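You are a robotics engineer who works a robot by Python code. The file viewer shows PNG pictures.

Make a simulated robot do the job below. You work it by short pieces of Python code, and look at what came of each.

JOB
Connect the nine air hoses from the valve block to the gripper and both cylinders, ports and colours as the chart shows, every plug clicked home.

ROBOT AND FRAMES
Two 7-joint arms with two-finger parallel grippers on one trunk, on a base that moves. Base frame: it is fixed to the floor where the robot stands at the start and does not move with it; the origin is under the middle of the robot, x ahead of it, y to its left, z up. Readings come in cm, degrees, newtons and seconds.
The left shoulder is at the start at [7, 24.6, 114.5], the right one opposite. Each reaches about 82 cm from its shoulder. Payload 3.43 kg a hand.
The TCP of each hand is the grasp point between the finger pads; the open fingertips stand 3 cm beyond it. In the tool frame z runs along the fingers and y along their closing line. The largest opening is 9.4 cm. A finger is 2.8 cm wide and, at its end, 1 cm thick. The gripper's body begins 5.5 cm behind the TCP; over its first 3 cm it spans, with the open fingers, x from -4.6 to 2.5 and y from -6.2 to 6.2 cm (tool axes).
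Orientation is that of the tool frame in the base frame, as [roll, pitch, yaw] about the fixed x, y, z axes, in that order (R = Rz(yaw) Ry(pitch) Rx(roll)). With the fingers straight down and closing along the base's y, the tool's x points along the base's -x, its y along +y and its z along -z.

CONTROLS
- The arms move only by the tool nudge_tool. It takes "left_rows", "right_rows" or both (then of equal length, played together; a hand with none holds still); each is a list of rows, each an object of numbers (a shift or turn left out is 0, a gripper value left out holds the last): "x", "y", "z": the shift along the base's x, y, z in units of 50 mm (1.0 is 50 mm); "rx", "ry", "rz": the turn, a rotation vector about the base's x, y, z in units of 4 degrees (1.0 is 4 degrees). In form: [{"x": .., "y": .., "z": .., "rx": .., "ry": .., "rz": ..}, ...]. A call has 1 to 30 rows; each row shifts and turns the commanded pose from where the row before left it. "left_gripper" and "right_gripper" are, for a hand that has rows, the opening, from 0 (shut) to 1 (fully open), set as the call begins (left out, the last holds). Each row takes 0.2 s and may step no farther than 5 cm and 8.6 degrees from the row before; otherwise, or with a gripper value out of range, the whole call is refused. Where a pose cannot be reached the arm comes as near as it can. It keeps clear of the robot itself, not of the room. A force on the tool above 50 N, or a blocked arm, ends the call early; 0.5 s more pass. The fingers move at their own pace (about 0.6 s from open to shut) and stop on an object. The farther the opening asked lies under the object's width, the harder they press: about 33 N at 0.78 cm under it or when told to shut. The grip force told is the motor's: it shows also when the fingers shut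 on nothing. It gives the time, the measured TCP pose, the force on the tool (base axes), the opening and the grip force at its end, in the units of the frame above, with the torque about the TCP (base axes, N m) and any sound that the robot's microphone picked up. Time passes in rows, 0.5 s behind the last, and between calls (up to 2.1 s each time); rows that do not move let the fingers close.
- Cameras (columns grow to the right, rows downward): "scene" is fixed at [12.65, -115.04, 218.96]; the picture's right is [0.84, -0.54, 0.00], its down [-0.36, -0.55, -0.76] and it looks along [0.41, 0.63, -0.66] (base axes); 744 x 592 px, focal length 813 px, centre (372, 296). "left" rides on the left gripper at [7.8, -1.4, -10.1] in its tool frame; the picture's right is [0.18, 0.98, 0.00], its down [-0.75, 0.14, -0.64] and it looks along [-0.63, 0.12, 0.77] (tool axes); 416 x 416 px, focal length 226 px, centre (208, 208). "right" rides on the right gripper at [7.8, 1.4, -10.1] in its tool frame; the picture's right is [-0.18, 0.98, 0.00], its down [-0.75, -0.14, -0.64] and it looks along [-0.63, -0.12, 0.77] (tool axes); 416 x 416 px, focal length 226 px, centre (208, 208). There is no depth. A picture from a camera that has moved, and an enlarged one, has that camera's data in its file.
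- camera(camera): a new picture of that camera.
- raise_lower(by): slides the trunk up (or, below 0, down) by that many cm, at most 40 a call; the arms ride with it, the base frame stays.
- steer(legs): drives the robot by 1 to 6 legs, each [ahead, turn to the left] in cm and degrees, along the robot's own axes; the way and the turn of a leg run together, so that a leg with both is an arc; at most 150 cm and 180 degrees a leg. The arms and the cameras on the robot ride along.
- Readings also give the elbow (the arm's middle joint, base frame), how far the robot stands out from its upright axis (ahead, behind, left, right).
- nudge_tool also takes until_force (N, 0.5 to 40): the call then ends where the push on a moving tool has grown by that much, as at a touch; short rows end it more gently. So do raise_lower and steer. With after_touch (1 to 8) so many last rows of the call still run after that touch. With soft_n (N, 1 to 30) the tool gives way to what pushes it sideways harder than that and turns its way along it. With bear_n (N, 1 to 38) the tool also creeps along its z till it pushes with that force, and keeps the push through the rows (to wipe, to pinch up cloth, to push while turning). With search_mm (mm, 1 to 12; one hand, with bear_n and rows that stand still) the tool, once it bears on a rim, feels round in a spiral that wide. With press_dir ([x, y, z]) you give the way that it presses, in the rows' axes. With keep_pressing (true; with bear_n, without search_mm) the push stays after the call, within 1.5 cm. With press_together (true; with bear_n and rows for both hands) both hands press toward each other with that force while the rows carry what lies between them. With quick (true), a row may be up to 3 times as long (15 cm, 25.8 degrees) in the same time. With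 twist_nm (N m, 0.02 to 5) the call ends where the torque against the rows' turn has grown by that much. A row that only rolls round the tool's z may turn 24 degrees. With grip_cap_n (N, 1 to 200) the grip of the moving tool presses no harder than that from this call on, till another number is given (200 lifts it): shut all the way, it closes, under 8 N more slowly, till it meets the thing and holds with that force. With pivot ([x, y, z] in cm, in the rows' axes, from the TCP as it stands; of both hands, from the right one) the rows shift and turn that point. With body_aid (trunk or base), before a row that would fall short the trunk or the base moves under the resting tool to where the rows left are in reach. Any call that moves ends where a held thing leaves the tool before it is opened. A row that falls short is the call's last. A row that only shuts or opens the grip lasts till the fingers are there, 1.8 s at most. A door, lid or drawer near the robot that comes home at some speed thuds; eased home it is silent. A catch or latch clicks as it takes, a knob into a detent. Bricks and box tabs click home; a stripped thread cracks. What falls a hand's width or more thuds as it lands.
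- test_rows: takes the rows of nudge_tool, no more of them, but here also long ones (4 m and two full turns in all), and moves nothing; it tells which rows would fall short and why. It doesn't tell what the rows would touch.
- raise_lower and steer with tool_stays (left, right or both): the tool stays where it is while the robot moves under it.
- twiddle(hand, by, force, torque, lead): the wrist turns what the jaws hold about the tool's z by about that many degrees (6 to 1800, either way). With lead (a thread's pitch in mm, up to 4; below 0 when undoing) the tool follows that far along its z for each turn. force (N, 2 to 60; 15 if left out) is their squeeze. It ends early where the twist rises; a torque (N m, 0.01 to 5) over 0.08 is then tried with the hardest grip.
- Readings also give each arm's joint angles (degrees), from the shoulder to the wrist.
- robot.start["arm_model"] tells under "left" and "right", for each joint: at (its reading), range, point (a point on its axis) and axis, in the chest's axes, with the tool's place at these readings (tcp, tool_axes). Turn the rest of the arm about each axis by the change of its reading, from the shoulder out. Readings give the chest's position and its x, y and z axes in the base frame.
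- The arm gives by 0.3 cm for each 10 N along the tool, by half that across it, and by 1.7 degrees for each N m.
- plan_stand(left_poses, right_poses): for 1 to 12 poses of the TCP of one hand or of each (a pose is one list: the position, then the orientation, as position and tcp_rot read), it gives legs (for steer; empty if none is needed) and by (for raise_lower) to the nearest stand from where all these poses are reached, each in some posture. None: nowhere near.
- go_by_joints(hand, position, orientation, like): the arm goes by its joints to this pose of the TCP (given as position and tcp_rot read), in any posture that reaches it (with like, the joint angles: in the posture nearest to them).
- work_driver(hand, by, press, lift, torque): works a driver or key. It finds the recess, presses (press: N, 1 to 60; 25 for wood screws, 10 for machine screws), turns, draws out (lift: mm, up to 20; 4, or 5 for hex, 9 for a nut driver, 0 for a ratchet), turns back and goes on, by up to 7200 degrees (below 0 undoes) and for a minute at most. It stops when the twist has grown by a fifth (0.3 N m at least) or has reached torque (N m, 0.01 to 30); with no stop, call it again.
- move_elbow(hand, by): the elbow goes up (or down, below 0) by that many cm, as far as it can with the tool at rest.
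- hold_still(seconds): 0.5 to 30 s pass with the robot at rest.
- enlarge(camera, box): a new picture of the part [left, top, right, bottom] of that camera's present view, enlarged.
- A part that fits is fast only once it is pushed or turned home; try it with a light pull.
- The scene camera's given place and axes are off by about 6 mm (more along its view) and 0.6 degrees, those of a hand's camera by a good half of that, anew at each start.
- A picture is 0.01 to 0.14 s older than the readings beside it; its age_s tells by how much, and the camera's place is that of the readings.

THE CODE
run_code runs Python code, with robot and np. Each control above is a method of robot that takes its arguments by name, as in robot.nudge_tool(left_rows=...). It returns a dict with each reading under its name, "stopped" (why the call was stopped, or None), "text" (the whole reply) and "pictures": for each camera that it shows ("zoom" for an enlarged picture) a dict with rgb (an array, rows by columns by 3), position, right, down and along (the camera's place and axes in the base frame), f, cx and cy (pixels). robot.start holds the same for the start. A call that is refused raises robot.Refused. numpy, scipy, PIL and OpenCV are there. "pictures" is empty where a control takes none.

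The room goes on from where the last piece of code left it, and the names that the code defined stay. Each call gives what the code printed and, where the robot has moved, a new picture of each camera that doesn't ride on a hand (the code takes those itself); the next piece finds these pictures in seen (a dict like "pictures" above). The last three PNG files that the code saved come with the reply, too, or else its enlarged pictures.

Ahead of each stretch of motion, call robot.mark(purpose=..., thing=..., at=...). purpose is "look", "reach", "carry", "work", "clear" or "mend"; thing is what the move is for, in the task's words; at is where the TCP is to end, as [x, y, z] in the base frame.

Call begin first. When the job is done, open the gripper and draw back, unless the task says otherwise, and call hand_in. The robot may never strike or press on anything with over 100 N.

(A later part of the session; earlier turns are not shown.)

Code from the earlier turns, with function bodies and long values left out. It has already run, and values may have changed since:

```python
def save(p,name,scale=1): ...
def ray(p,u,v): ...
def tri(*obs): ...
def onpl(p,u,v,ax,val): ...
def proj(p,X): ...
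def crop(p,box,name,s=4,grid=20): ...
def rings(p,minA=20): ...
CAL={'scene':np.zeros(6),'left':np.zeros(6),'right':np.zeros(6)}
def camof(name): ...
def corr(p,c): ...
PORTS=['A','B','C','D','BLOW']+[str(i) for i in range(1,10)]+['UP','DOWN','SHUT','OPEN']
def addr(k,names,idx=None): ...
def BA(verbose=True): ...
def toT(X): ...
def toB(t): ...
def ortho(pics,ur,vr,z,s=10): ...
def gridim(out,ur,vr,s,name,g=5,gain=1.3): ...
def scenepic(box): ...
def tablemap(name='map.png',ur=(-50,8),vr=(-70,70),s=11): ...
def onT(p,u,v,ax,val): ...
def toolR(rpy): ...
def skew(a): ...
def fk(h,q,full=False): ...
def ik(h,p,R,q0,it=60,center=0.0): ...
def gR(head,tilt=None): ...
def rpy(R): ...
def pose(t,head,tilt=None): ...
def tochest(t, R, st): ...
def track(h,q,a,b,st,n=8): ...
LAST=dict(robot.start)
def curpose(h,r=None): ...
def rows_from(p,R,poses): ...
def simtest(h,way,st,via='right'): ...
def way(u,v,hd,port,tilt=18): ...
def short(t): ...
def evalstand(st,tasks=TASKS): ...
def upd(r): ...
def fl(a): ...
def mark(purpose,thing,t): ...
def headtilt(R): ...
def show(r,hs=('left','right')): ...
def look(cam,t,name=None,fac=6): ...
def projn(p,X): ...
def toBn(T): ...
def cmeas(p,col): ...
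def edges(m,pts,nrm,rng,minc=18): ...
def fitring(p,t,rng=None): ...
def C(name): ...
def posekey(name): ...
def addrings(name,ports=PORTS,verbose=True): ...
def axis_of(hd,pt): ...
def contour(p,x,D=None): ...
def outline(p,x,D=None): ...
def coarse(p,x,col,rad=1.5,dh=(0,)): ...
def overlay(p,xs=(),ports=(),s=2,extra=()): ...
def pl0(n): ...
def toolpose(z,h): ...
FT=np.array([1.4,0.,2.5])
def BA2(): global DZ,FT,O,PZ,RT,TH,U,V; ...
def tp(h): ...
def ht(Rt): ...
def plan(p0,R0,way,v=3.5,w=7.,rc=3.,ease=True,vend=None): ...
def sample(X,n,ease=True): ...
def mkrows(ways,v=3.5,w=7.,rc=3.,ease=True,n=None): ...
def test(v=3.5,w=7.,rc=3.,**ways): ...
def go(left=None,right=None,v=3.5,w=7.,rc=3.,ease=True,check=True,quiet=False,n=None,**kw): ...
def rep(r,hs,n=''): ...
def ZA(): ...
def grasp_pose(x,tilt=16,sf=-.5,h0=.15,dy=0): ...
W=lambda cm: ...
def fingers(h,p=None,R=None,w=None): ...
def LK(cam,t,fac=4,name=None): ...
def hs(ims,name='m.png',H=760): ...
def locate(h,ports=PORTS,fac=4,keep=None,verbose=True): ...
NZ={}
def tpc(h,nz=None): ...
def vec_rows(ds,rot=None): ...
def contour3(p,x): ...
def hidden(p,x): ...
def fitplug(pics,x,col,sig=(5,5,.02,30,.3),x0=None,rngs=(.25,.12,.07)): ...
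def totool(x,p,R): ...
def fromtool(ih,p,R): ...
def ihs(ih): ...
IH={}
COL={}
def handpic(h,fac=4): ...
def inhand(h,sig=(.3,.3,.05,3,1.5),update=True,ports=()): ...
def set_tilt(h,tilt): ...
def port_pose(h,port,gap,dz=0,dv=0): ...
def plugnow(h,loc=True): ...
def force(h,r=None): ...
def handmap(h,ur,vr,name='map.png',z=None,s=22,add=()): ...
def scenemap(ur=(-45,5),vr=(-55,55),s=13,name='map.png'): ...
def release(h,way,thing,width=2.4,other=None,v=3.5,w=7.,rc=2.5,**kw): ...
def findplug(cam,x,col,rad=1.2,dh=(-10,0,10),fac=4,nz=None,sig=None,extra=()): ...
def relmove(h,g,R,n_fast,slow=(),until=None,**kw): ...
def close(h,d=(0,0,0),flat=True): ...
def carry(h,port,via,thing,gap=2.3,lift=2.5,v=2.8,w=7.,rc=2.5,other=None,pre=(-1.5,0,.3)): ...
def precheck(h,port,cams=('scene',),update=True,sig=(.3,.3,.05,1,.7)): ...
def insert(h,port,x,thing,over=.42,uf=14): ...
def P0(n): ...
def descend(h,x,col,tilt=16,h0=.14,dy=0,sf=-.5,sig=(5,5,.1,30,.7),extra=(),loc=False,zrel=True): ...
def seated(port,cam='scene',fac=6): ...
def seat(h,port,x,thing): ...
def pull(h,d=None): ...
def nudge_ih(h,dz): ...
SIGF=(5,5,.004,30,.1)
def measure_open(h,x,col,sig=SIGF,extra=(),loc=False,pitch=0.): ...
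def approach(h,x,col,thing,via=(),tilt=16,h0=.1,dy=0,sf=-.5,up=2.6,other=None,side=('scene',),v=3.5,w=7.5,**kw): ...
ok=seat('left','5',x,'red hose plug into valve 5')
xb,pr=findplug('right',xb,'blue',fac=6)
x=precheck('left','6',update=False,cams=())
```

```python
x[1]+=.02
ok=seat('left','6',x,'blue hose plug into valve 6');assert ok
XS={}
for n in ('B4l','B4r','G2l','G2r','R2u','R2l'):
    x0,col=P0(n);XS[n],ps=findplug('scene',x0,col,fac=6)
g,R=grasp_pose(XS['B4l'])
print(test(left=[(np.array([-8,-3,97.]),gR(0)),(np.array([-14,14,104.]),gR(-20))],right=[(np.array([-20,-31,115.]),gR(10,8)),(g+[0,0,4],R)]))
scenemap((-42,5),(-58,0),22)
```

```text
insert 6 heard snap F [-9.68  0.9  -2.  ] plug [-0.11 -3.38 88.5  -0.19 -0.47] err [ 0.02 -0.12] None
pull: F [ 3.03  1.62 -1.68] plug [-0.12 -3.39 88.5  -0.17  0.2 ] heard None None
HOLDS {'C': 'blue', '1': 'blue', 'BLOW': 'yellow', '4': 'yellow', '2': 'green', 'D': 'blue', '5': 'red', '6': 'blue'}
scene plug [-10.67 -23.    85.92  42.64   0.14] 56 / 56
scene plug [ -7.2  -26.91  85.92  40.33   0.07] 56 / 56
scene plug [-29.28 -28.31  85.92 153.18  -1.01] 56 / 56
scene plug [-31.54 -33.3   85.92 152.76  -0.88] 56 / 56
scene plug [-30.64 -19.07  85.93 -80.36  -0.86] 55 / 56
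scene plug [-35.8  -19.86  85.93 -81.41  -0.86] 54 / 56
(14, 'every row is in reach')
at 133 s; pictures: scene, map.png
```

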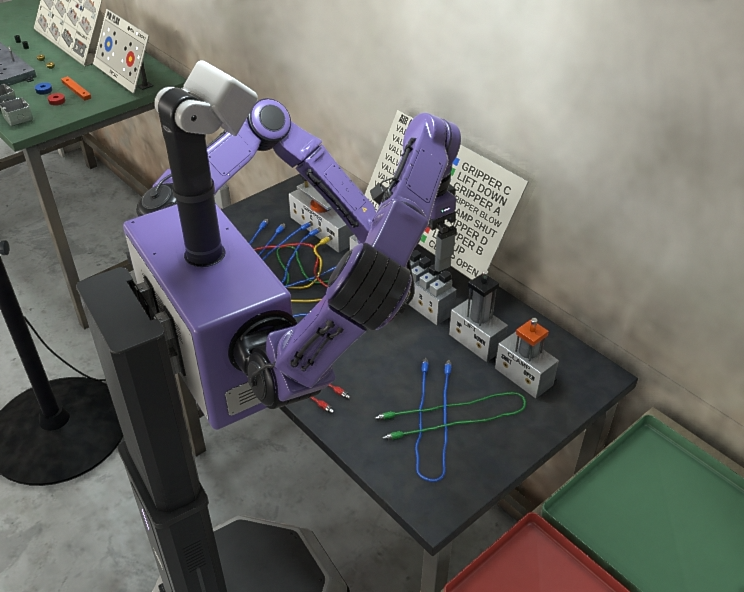

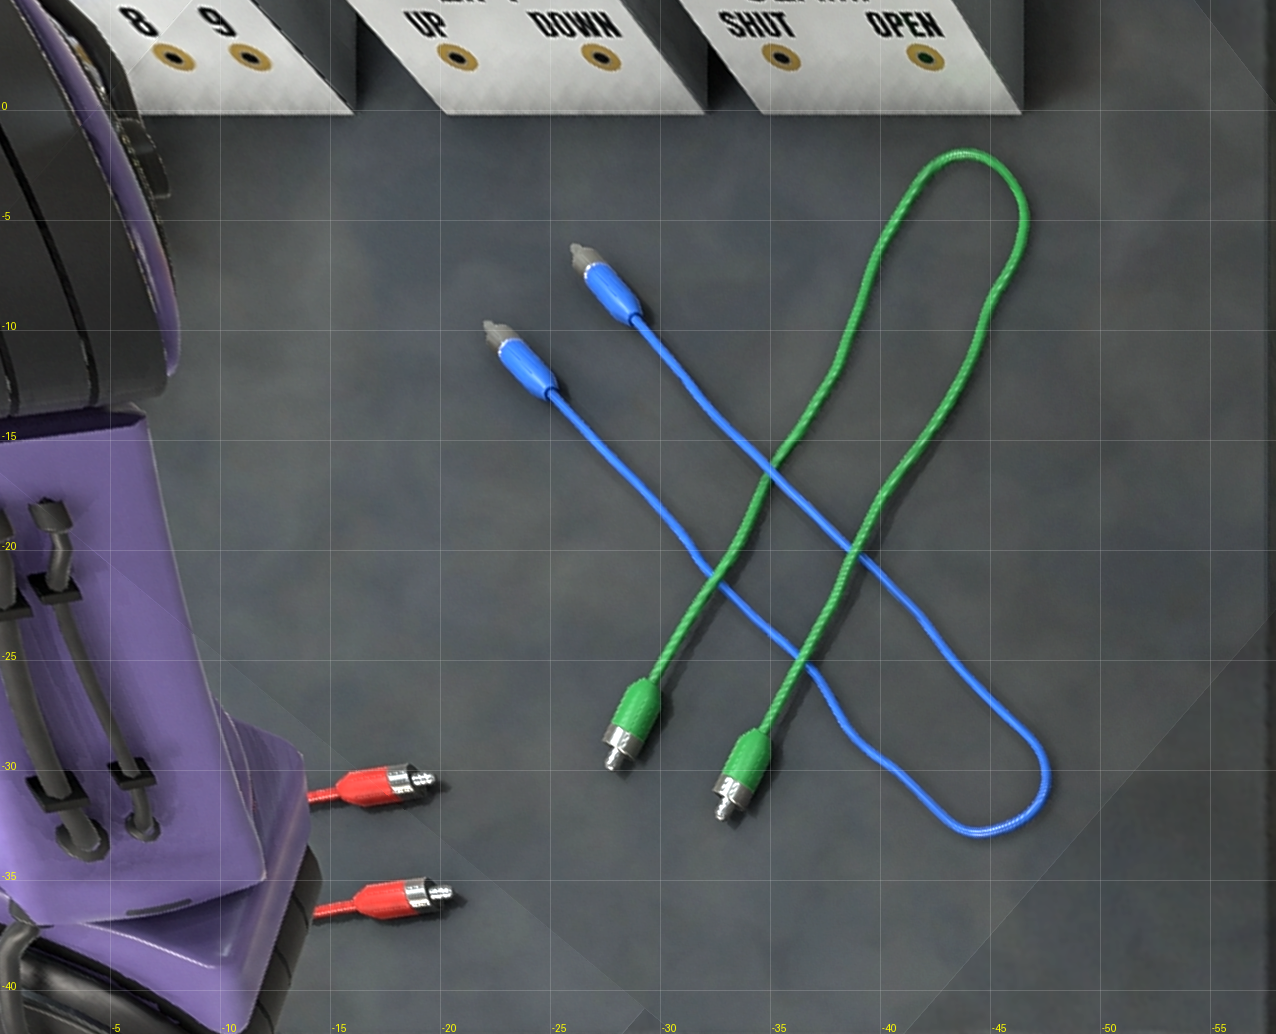

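```python
g,R=grasp_pose(XS['B4l'])
release('left',[(np.array([-9,0,98.]),gR(3,14)),(np.array([-17,14,103.]),gR(28,4))],'blue hose plug in valve 6',width=2.3,other=[(np.array([-20,-31,116.]),gR(12,8)),(np.array([-15,-27,102.]),gR(36,15))],right_gripper=W(2.3),v=3.6)
handmap('left',(-35,2),(-5,60),s=20)
locate('right',keep='r3_r');x,p=findplug('right',XS['B4l'],'blue',nz=NZ['right']);x,p=findplug('right',XS['B4r'],'blue',nz=NZ['right'])
hs([overlay(p,[x],extra=fingers('right',*tpc('right'))),overlay(corr(corr(robot.camera(camera='right')['pictures']['right'],CAL['right']),NZ['right']),[x],PORTS[9:],extra=fingers('right',*tpc('right')))])
```

```text
left 13 T [-16.86  13.82 103.14] [27.95  3.99 -0.12] F [ 0.17 -0.23 -0.1 ] w 2.37 g 0.1 q [162  64   7 134 -63 -75 108]
right 13 T [-15.23 -26.93 101.97] [36.11 15.06 -0.03] F [-0.27 -0.46  0.1 ] w 2.31 g 0.1 q [118  37  53 117 -70 -59  45]
   stopped: None {"left joints allow a turn about the tool's z of": [290.0, -170.0], "right joints allow a turn about the tool's z of": [220.0, -220.0]}
locate right ['3', '7', 'DOWN', 'SHUT'] [ 0.03  0.04  0.09 -0.12  0.01  0.1 ] cost 0.6
right plug [-10.68 -23.    85.94  42.69   0.26] 56 / 56
right plug [ -7.2  -26.91  85.94  40.15   0.22] 56 / 56
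at 136 s; pictures: scene, map.png, m.png
```

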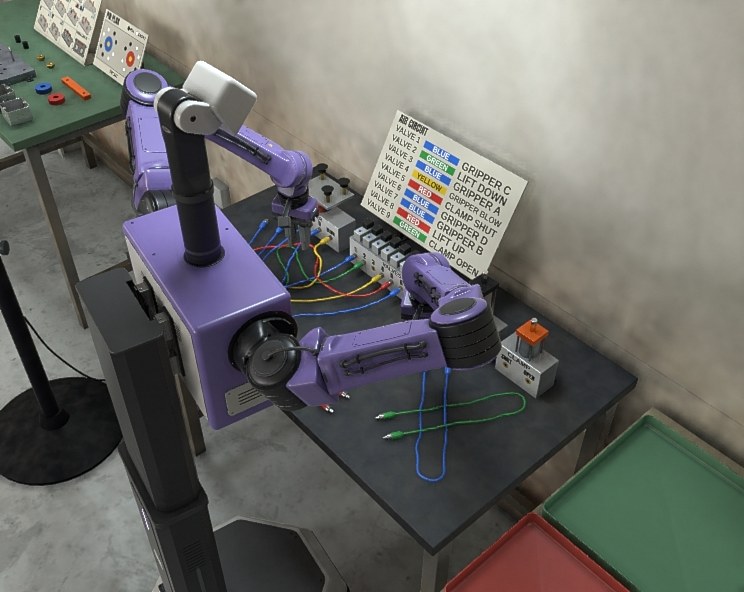

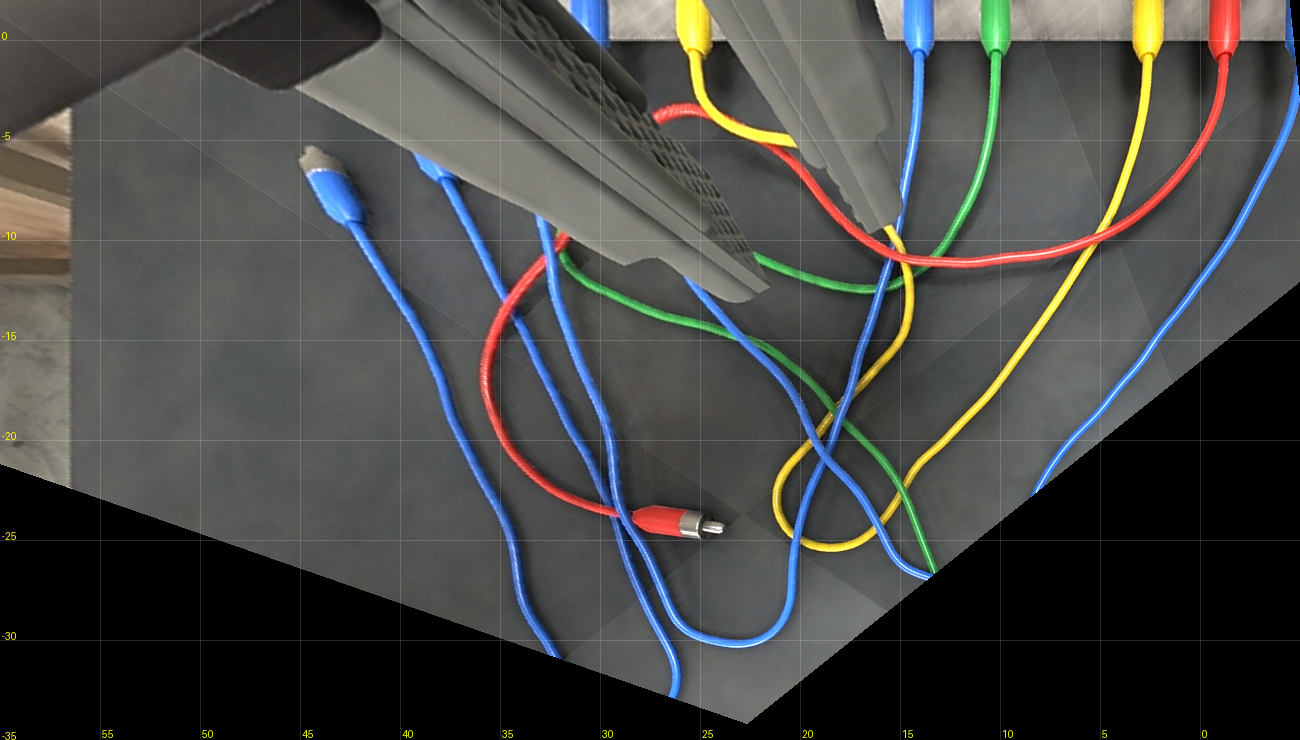

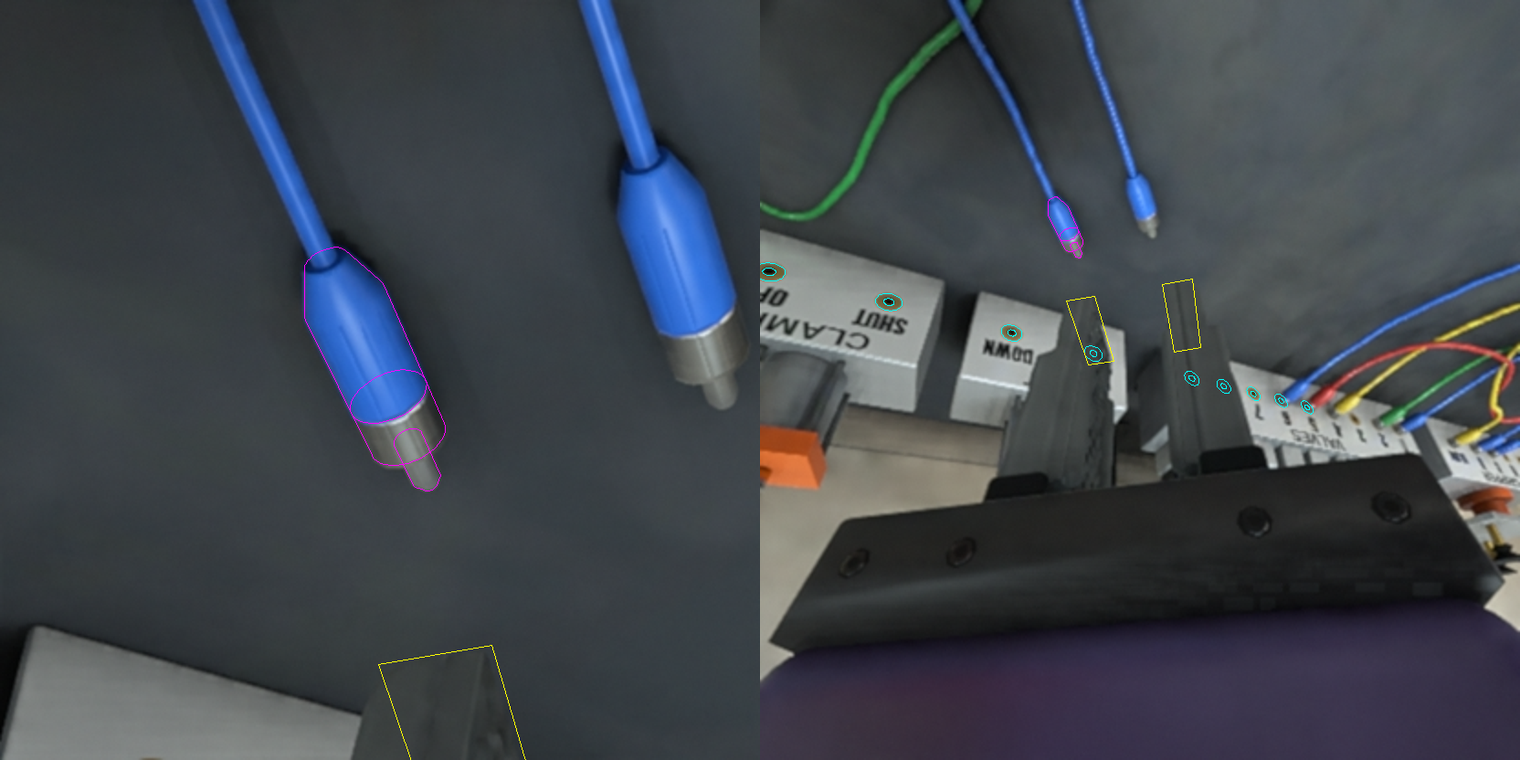

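```python
x=approach('right',XS['B4l'],'blue','blue hose plug',side=())
```

```text
right 5 T [-12.32 -24.79  91.17] [42.33 15.81  0.21] F [-0.4   0.67  0.1 ] w 2.31 g 0.0 q [102  28  52 104 -82 -48  37]
   stopped: None {"right joints allow a turn about the tool's z of": [250.0, -210.0]}
right plug [-10.59 -23.09  86.01  42.7    0.15] 51 / 56
right  T [-12.69 -24.87  88.29] [43.04 16.12 -0.05] F [ 0.55 -0.39  1.2 ] w 2.28 g 0.1 q [ 97  27  51 101 -88 -45  38]
   stopped: None {"right joints allow a turn about the tool's z of": [260.0, -210.0]}
right plug [-10.73 -23.14  85.97  43.04   0.01] 55 / 56
open c=[-1.87 -0.07  2.95] lat=0.0 tilt=16.1 z cam/read 88.29 88.19
at 140 s; pictures: scene, m.png
```

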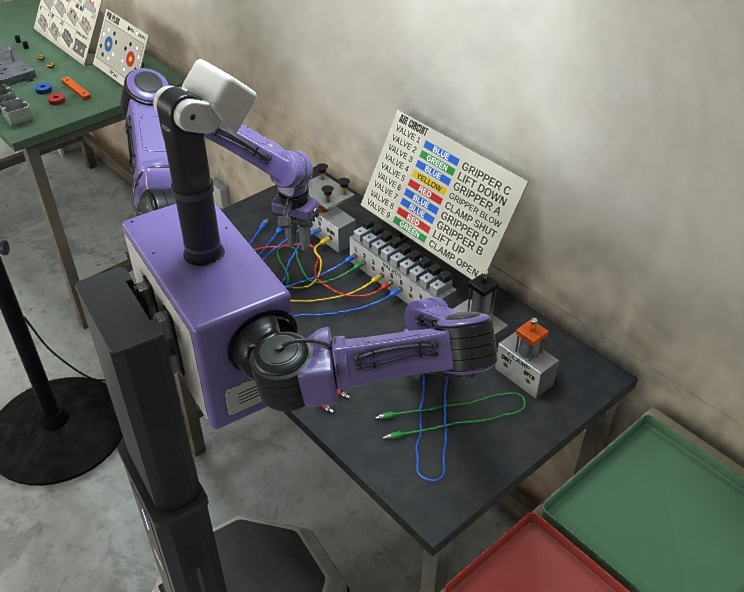

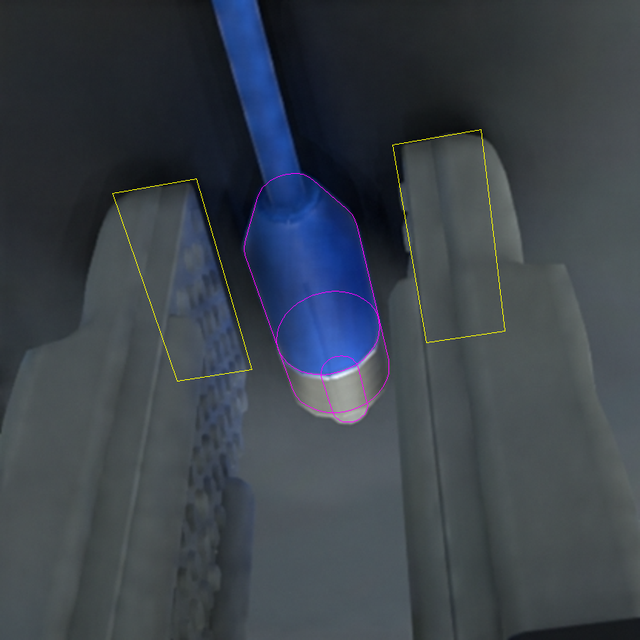

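```python
a=close('right',[0,0,.03],flat=True)
carry('right','7',[(-9.5,-17,91.5,35)],'blue hose plug to valve 7',lift=1.8,pre=(-1.5,-1.5,.4),v=2.4)
x=precheck('right','7',update=False,cams=('left',));scenemap((-42,5),(-58,0),18)
```

```text
closed w 1.23 g 32.9 F [-0.02 -0.1   0.3 ] None expect c=[-1.86  0.    2.98] lat=0.0 tilt=16.1
in hand c=[-1.92 -0.03  2.95] lat=-0.8 tilt=15.1 moved [ 0.06  0.01  0.04 -0.77  1.  ] {'n': 13, 'of': 13, 'sd': array([0.06, 0.06, 0.04, 0.85, 1.25])}
right 12 T [-4.84 -6.77 90.82] [ 0.01 16.18 -0.15] F [-0.77 -0.39 -0.9 ] w 1.23 g 33.4 q [ 94 -14  54  62 -68 -62  86]
   stopped: None {"right joints allow a turn about the tool's z of": [90.0, -260.0]}
in hand c=[-1.88 -0.01  2.95] lat=-0.4 tilt=15.8 moved [ 0.01 -0.01  0.04 -0.36  0.27] {'n': 12, 'of': 12, 'sd': array([0.05, 0.03, 0.04, 0.62, 0.66])}
locate right ['3', '9', 'UP'] [ 0.06  0.02  0.01 -0.02 -0.04  0.17] cost 0.5
plug [-2.19 -6.72 88.5  -0.12  0.09] port 7 [-6.8  88.62]
at 144 s; pictures: scene, m.png, map.png
```

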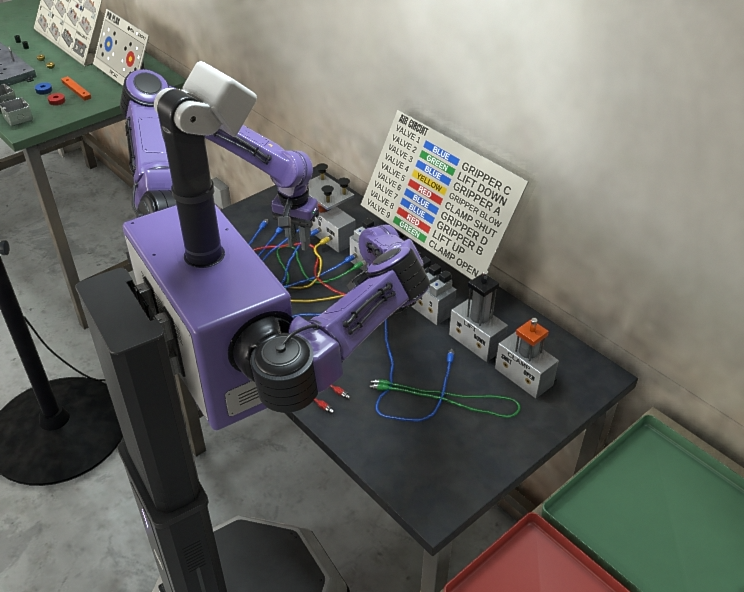

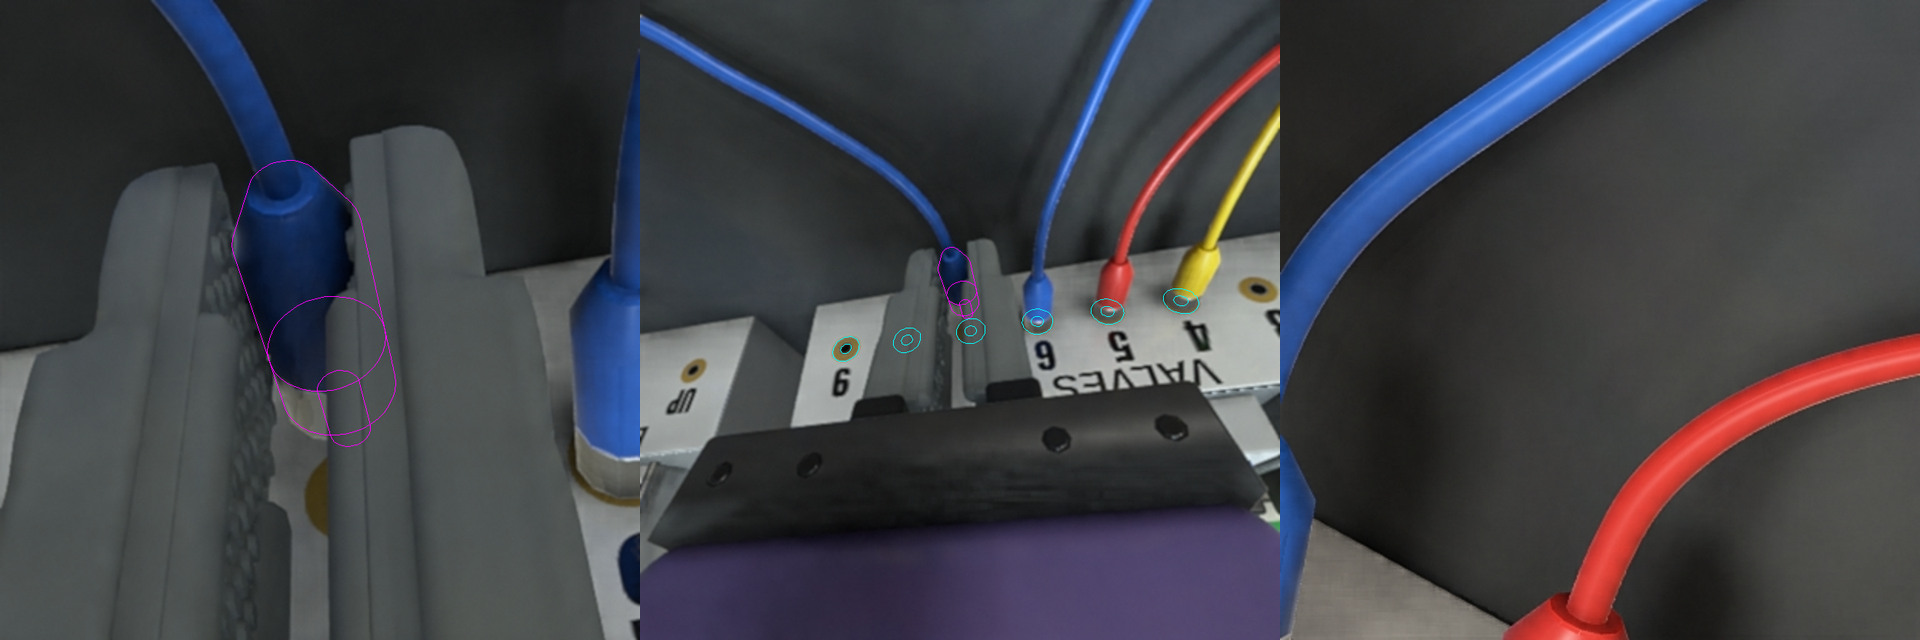

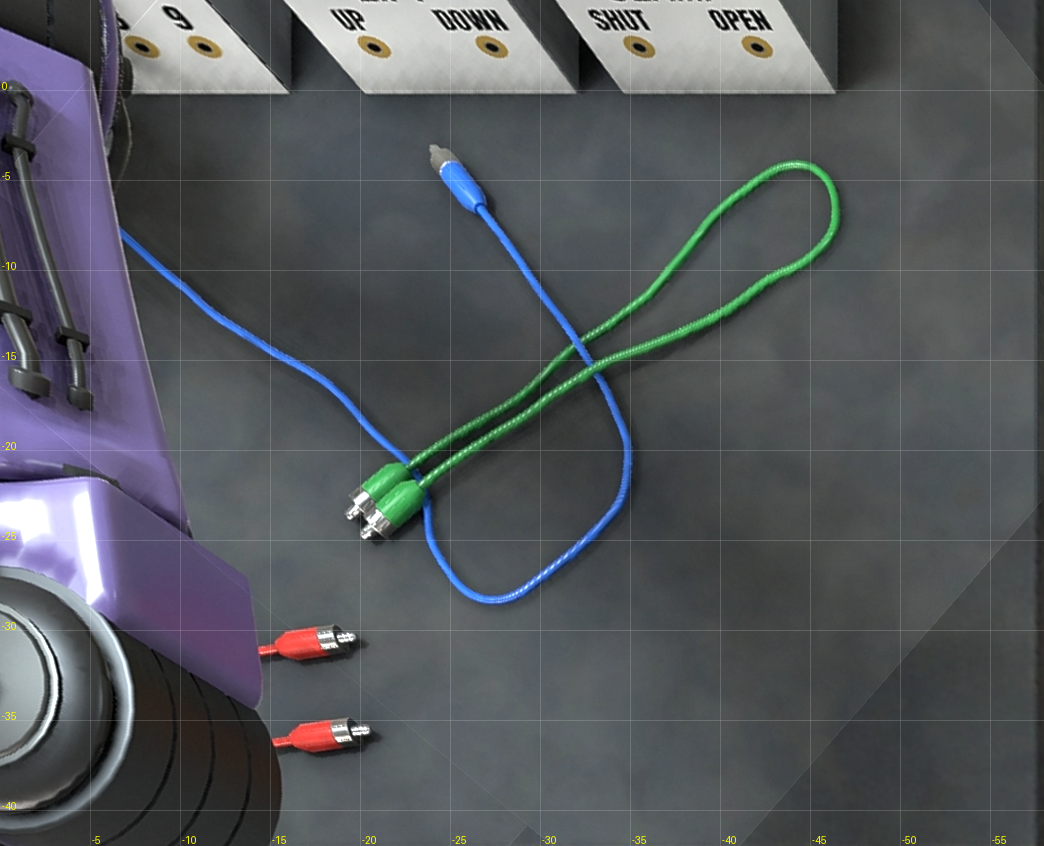

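```python
ok=seat('right','7',x,'blue hose plug into valve 7')
ps=LK('scene',[-22.5,-21.5,86],6);save(ps,'s.png',1.6)
gridim(ortho([ps],(-29,-14),(-33,-15),ZA(),60),(-29,-14),(-33,-15),60,'map.png',g=1)
```

```text
insert 7 heard snap F [-11.8   -3.63  -0.6 ] plug [-0.06 -6.79 88.55 -0.17 -0.58] err [ 0.01 -0.07] None
pull: F [ 6.01 -0.57 -1.77] plug [-0.05 -6.8  88.53 -0.13  0.36] heard None None
HOLDS {'C': 'blue', '1': 'blue', 'BLOW': 'yellow', '4': 'yellow', '2': 'green', 'D': 'blue', '5': 'red', '6': 'blue', '7': 'blue'}
at 148 s; pictures: scene, s.png, map.png
```

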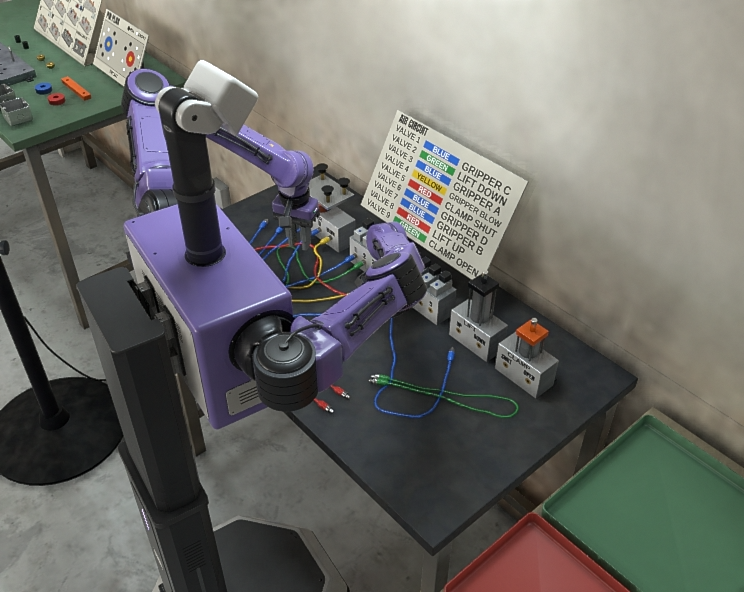

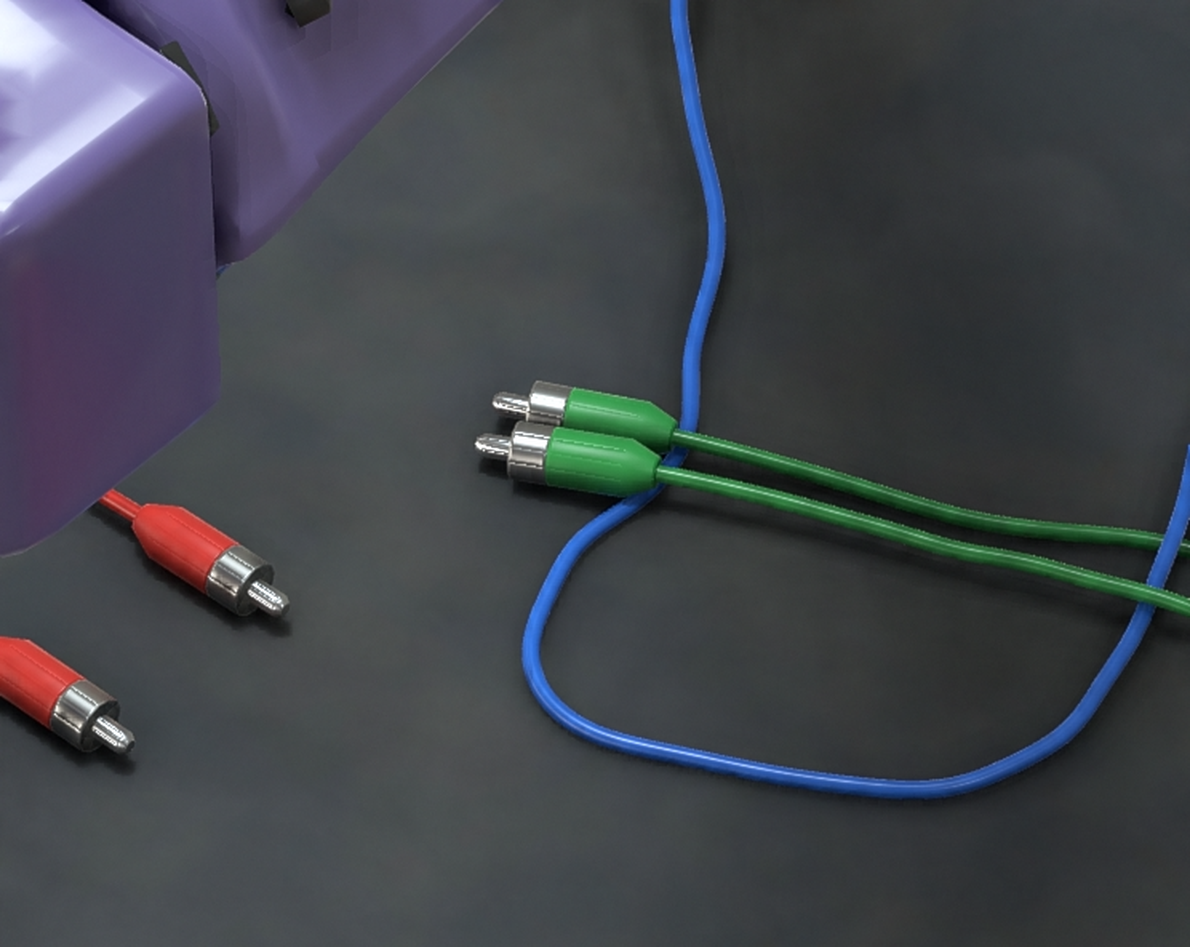

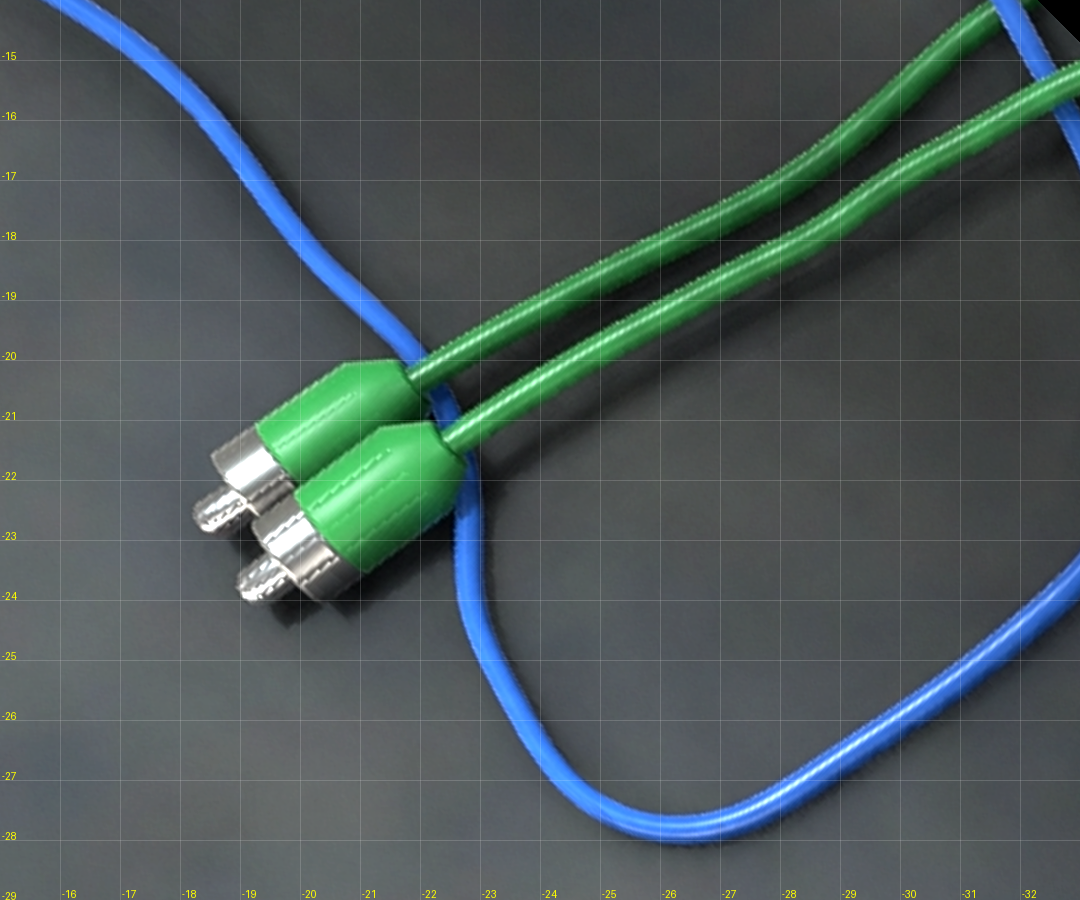

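```python
xr=np.array([-23.2,-19.8,ZA(),123,0]);xr=coarse(ps,xr,'green',.4,(-4,0,4));xr,i=fitplug([ps],xr,'green');print(xr,i)
xl=np.array([-22.1,-19.1,ZA(),123,0]);xl=coarse(ps,xl,'green',.4,(-4,0,4));xl,i=fitplug([ps],xl,'green');print(xl,i)
def presspose(x,s=-2.05,lat=1.5,tilt=16,hgt=1.33):
    R=gR(x[3],tilt);a=axis_of(x[3],0);c=np.array(x[:3])+a*s;c[2]=ZA()-.665+hgt
    return c-R@np.array([1.37,-lat,FT[2]]),R
g,R=presspose(xr);print(g)
release('right',[(np.array([-13,-15,97.]),gR(45)),(g+[0,0,4],gR(112)),(g+[0,0,2],R)],'blue hose plug in valve 7',width=2.3,w=8)
p=LK('right',xr[:3]-1.5*axis_of(xr[3],0),2.5);p['occ']=(*tp('right'),2.3)
xr2,i=fitplug([p],coarse(p,xr,'green',.4),'green');print(xr2,i);xl2,i=fitplug([p],coarse(p,xl,'green',.4),'green');print(xl2,i)
hs([overlay(p,[xr2,xl2],extra=fingers('right')),overlay(ps,[xr,xl])])
```

```text
[-23.4  -19.8   85.92 126.35  -0.21] {'n': 56, 'of': 56, 'sd': array([0.02, 0.02, 0.02, 0.48, 0.29])}
[-22.22 -19.12  85.92 123.95  -0.09] {'n': 38, 'of': 44, 'sd': array([0.02, 0.02, 0.02, 0.59, 0.3 ])}
[-23.74 -21.87  89.5 ]
right 21 T [-23.88 -21.85  91.68] [126.38  15.93   0.29] F [-0.23  0.44 -0.2 ] w 2.32 g 0.1 q [ 93  34  63 113 -64 -68 -44]
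   stopped: None {"right joints allow a turn about the tool's z of": [300.0, -130.0]}
[-23.36 -19.81  85.94 124.53  -0.18] {'n': 55, 'of': 56, 'sd': array([0.01, 0.02, 0.02, 0.25, 0.29])}
[-22.15 -19.14  85.94 123.81  -0.06] {'n': 40, 'of': 40, 'sd': array([0.01, 0.02, 0.02, 0.28, 0.3 ])}
at 153 s; pictures: scene, m.png
```

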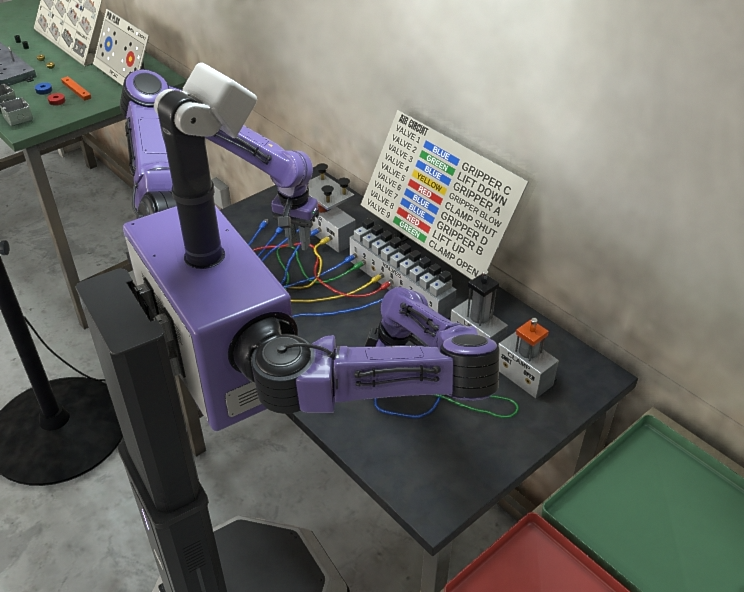

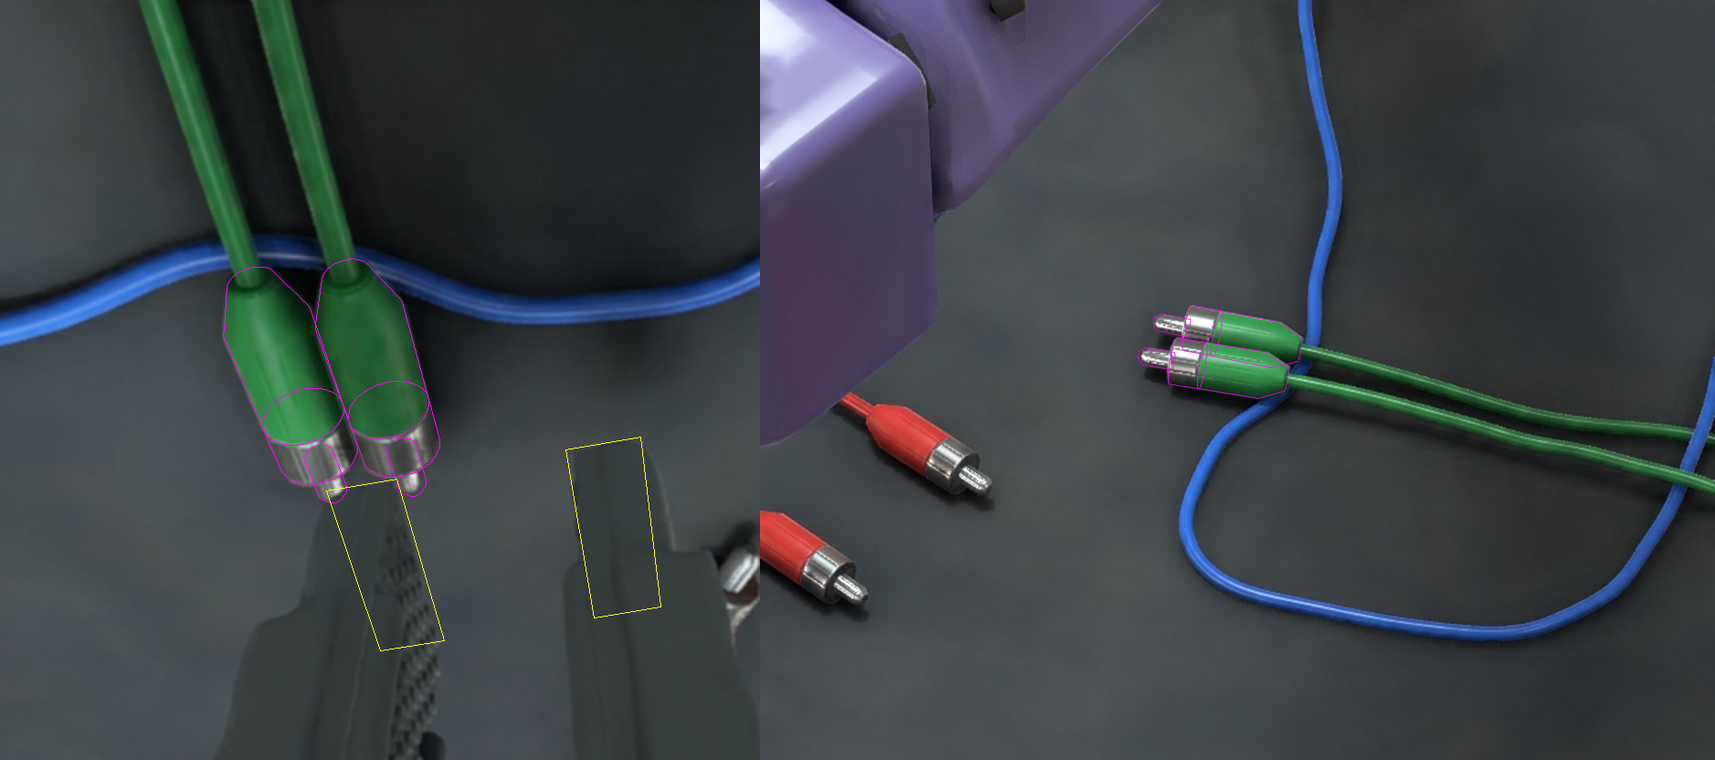

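```python
NZ['right']=np.zeros(6);g,R=presspose(xr2,lat=1.52);a=axis_of(xr2[3],0)
mark('mend','green hose plug lying against the other',g+a*5)
r=relmove('right',g+[0,0,.35],R,4,[[0,0,-.1]]*7,until=2.)
p0,_=tp('right');print('expected touch z',g[2],toT(LAST['right_position']))
assert r['stopped'] and abs(p0[2]-g[2])<.4
r=upd(robot.nudge_tool(right_rows=vec_rows([a*0]+[a*.5]*10),bear_n=3,press_dir=[0,0,-1]));rep(r,['right'])
p=LK('right',xr2[:3]+a*1.5,2.2);p['occ']=(*tp('right'),2.3);x0=xr2.copy();x0[:3]+=a*5
hs([overlay(p,[x0,xl2],extra=fingers('right'))])
```

```text
right  T [-23.74 -21.96  89.47] [124.69  15.88  -0.14] F [0.14 0.28 0.8 ] w 2.32 g 0.1 q [ 89  34  62 112 -69 -65 -43]
   stopped: stopped in row 8 (right hand): the force on the tool changed by as much as was asked; the commanded pose now lies on the row's line, as far along as the tool got {"right joints allow a turn about the tool's z of": [300.0, -130.0], 'stopped in row 8 (right hand)': "the force on the tool changed by as much as was asked; the commanded pose now lies on the row's line, as far along as the tool got"}
expected touch z 89.4996530821775 [-23.8  -21.94  89.52]
right  T [-26.66 -17.93  89.34] [124.71  15.86  -0.16] F [0.  0.  0.5] w 2.32 g 0.0 q [ 90  27  61 114 -73 -62 -34]
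   stopped: None {"right joints allow a turn about the tool's z of": [290.0, -140.0]}
at 158 s; pictures: scene, m.png
```

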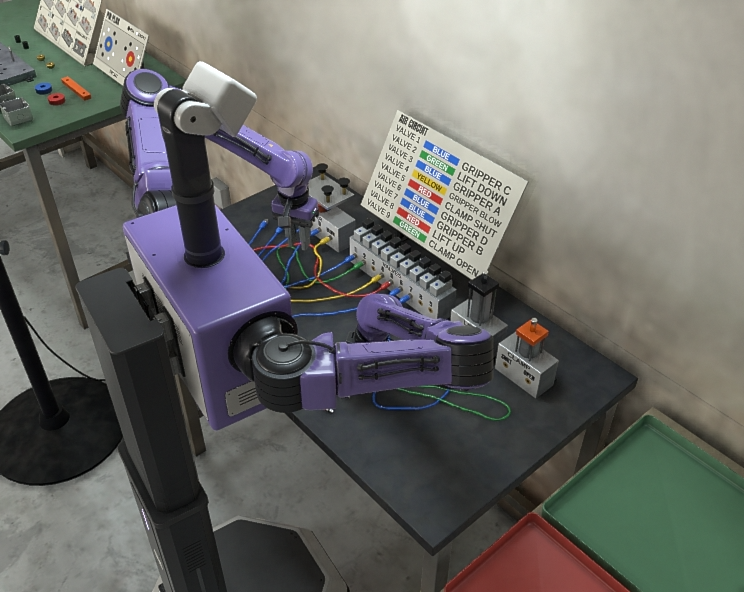

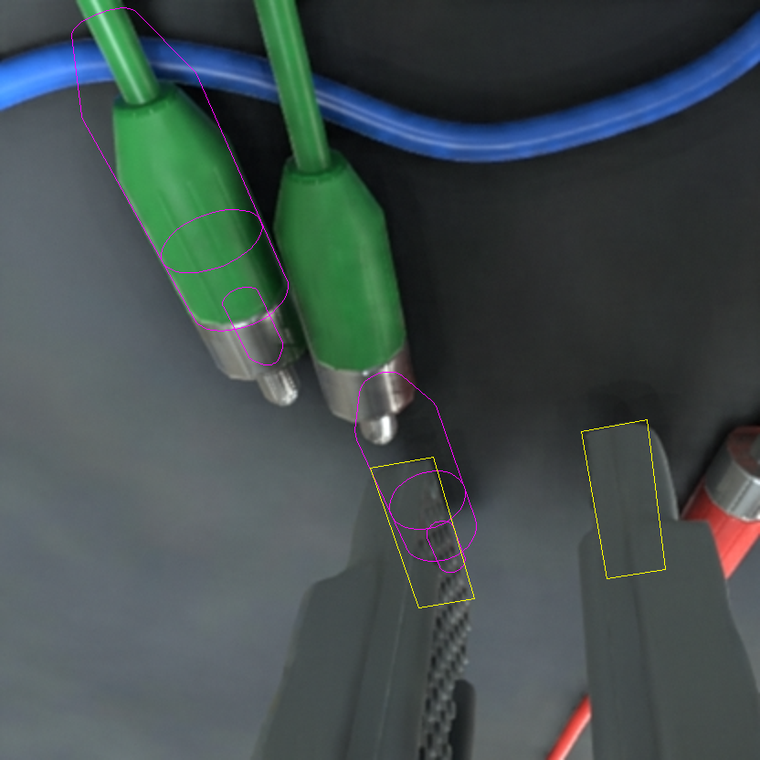

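```python
x0=xr2.copy();x0[:3]+=a*1.6;xr3,i=fitplug([p],coarse(p,x0,'green',.5,(-6,0,6)),'green');print(xr3,i)
x0=xl2.copy();x0[:3]+=a*.9;xl3,i=fitplug([p],coarse(p,x0,'green',.5,(-6,0,6)),'green');print(xl3,i)
a=axis_of(xr3[3],0);l=np.array([-a[1],a[0],0]);tipl=xl3[:3]+axis_of(xl3[3],0)*1.0
print('G2l tip in G2r frame: s',(tipl-xr3[:3])@a,'lat',(tipl-xr3[:3])@l,'collar',(xl3[:3]-xr3[:3])@a,(xl3[:3]-xr3[:3])@l)
pt,Rt=tp('right');rc=pt+Rt@np.array([1.37,0,FT[2]]);print('rear corner s,lat,h',(rc-xr3[:3])@a,(rc-xr3[:3])@l,rc[2]-ZA()+.665)
hs([overlay(p,[xr3,xl3],extra=fingers('right')),gridim(ortho([p],(-30,-18),(-25,-13),ZA(),60),(-30,-18),(-25,-13),60,None,g=1).__array__()]);scenemap((-42,5),(-58,0),16)
```

```text
[-24.16 -18.37  85.96 117.69  -0.21] {'n': 49, 'of': 56, 'sd': array([0.01, 0.01, 0.02, 0.25, 0.29])}
[-22.55 -18.51  85.95 123.14  -0.07] {'n': 50, 'of': 50, 'sd': array([0.01, 0.01, 0.01, 0.25, 0.29])}
G2l tip in G2r frame: s 0.12235339349893078 lat -1.2692345661459923 collar -0.8731353301217706 -1.3641144962894611
rear corner s,lat,h 0.9453802800366783 1.9156215828938603 1.1583624487799762
Traceback (most recent call last):
  File "code65", line 7, in <module>
    hs([overlay(p,[xr3,xl3],extra=fingers('right')),gridim(ortho([p],(-30,-18),(-25,-13),ZA(),60),(-30,-18),(-25,-13),60,None,g=1).__array__()]);scenemap((-42,5),(-58,0),16)
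                                                    ^^^^^^^^^^^^^^^^^^^^^^^^^^^^^^^^^^^^^^^^^^^^^^^^^^^^^^^^^^^^^^^^^^^^^^^^^^^^^^^^^^^^^^^^
AttributeError: 'Image' object has no attribute '__array__'
at 158 s; pictures: none, as the robot has not moved
```

```python
hs([overlay(p,[xr3,xl3],extra=fingers('right')),np.array(gridim(ortho([p],(-30,-18),(-25,-13),ZA(),60),(-30,-18),(-25,-13),60,None,g=1))]);scenemap((-42,5),(-58,0),16)
```

```text
at 158 s; pictures: m.png, map.png
```

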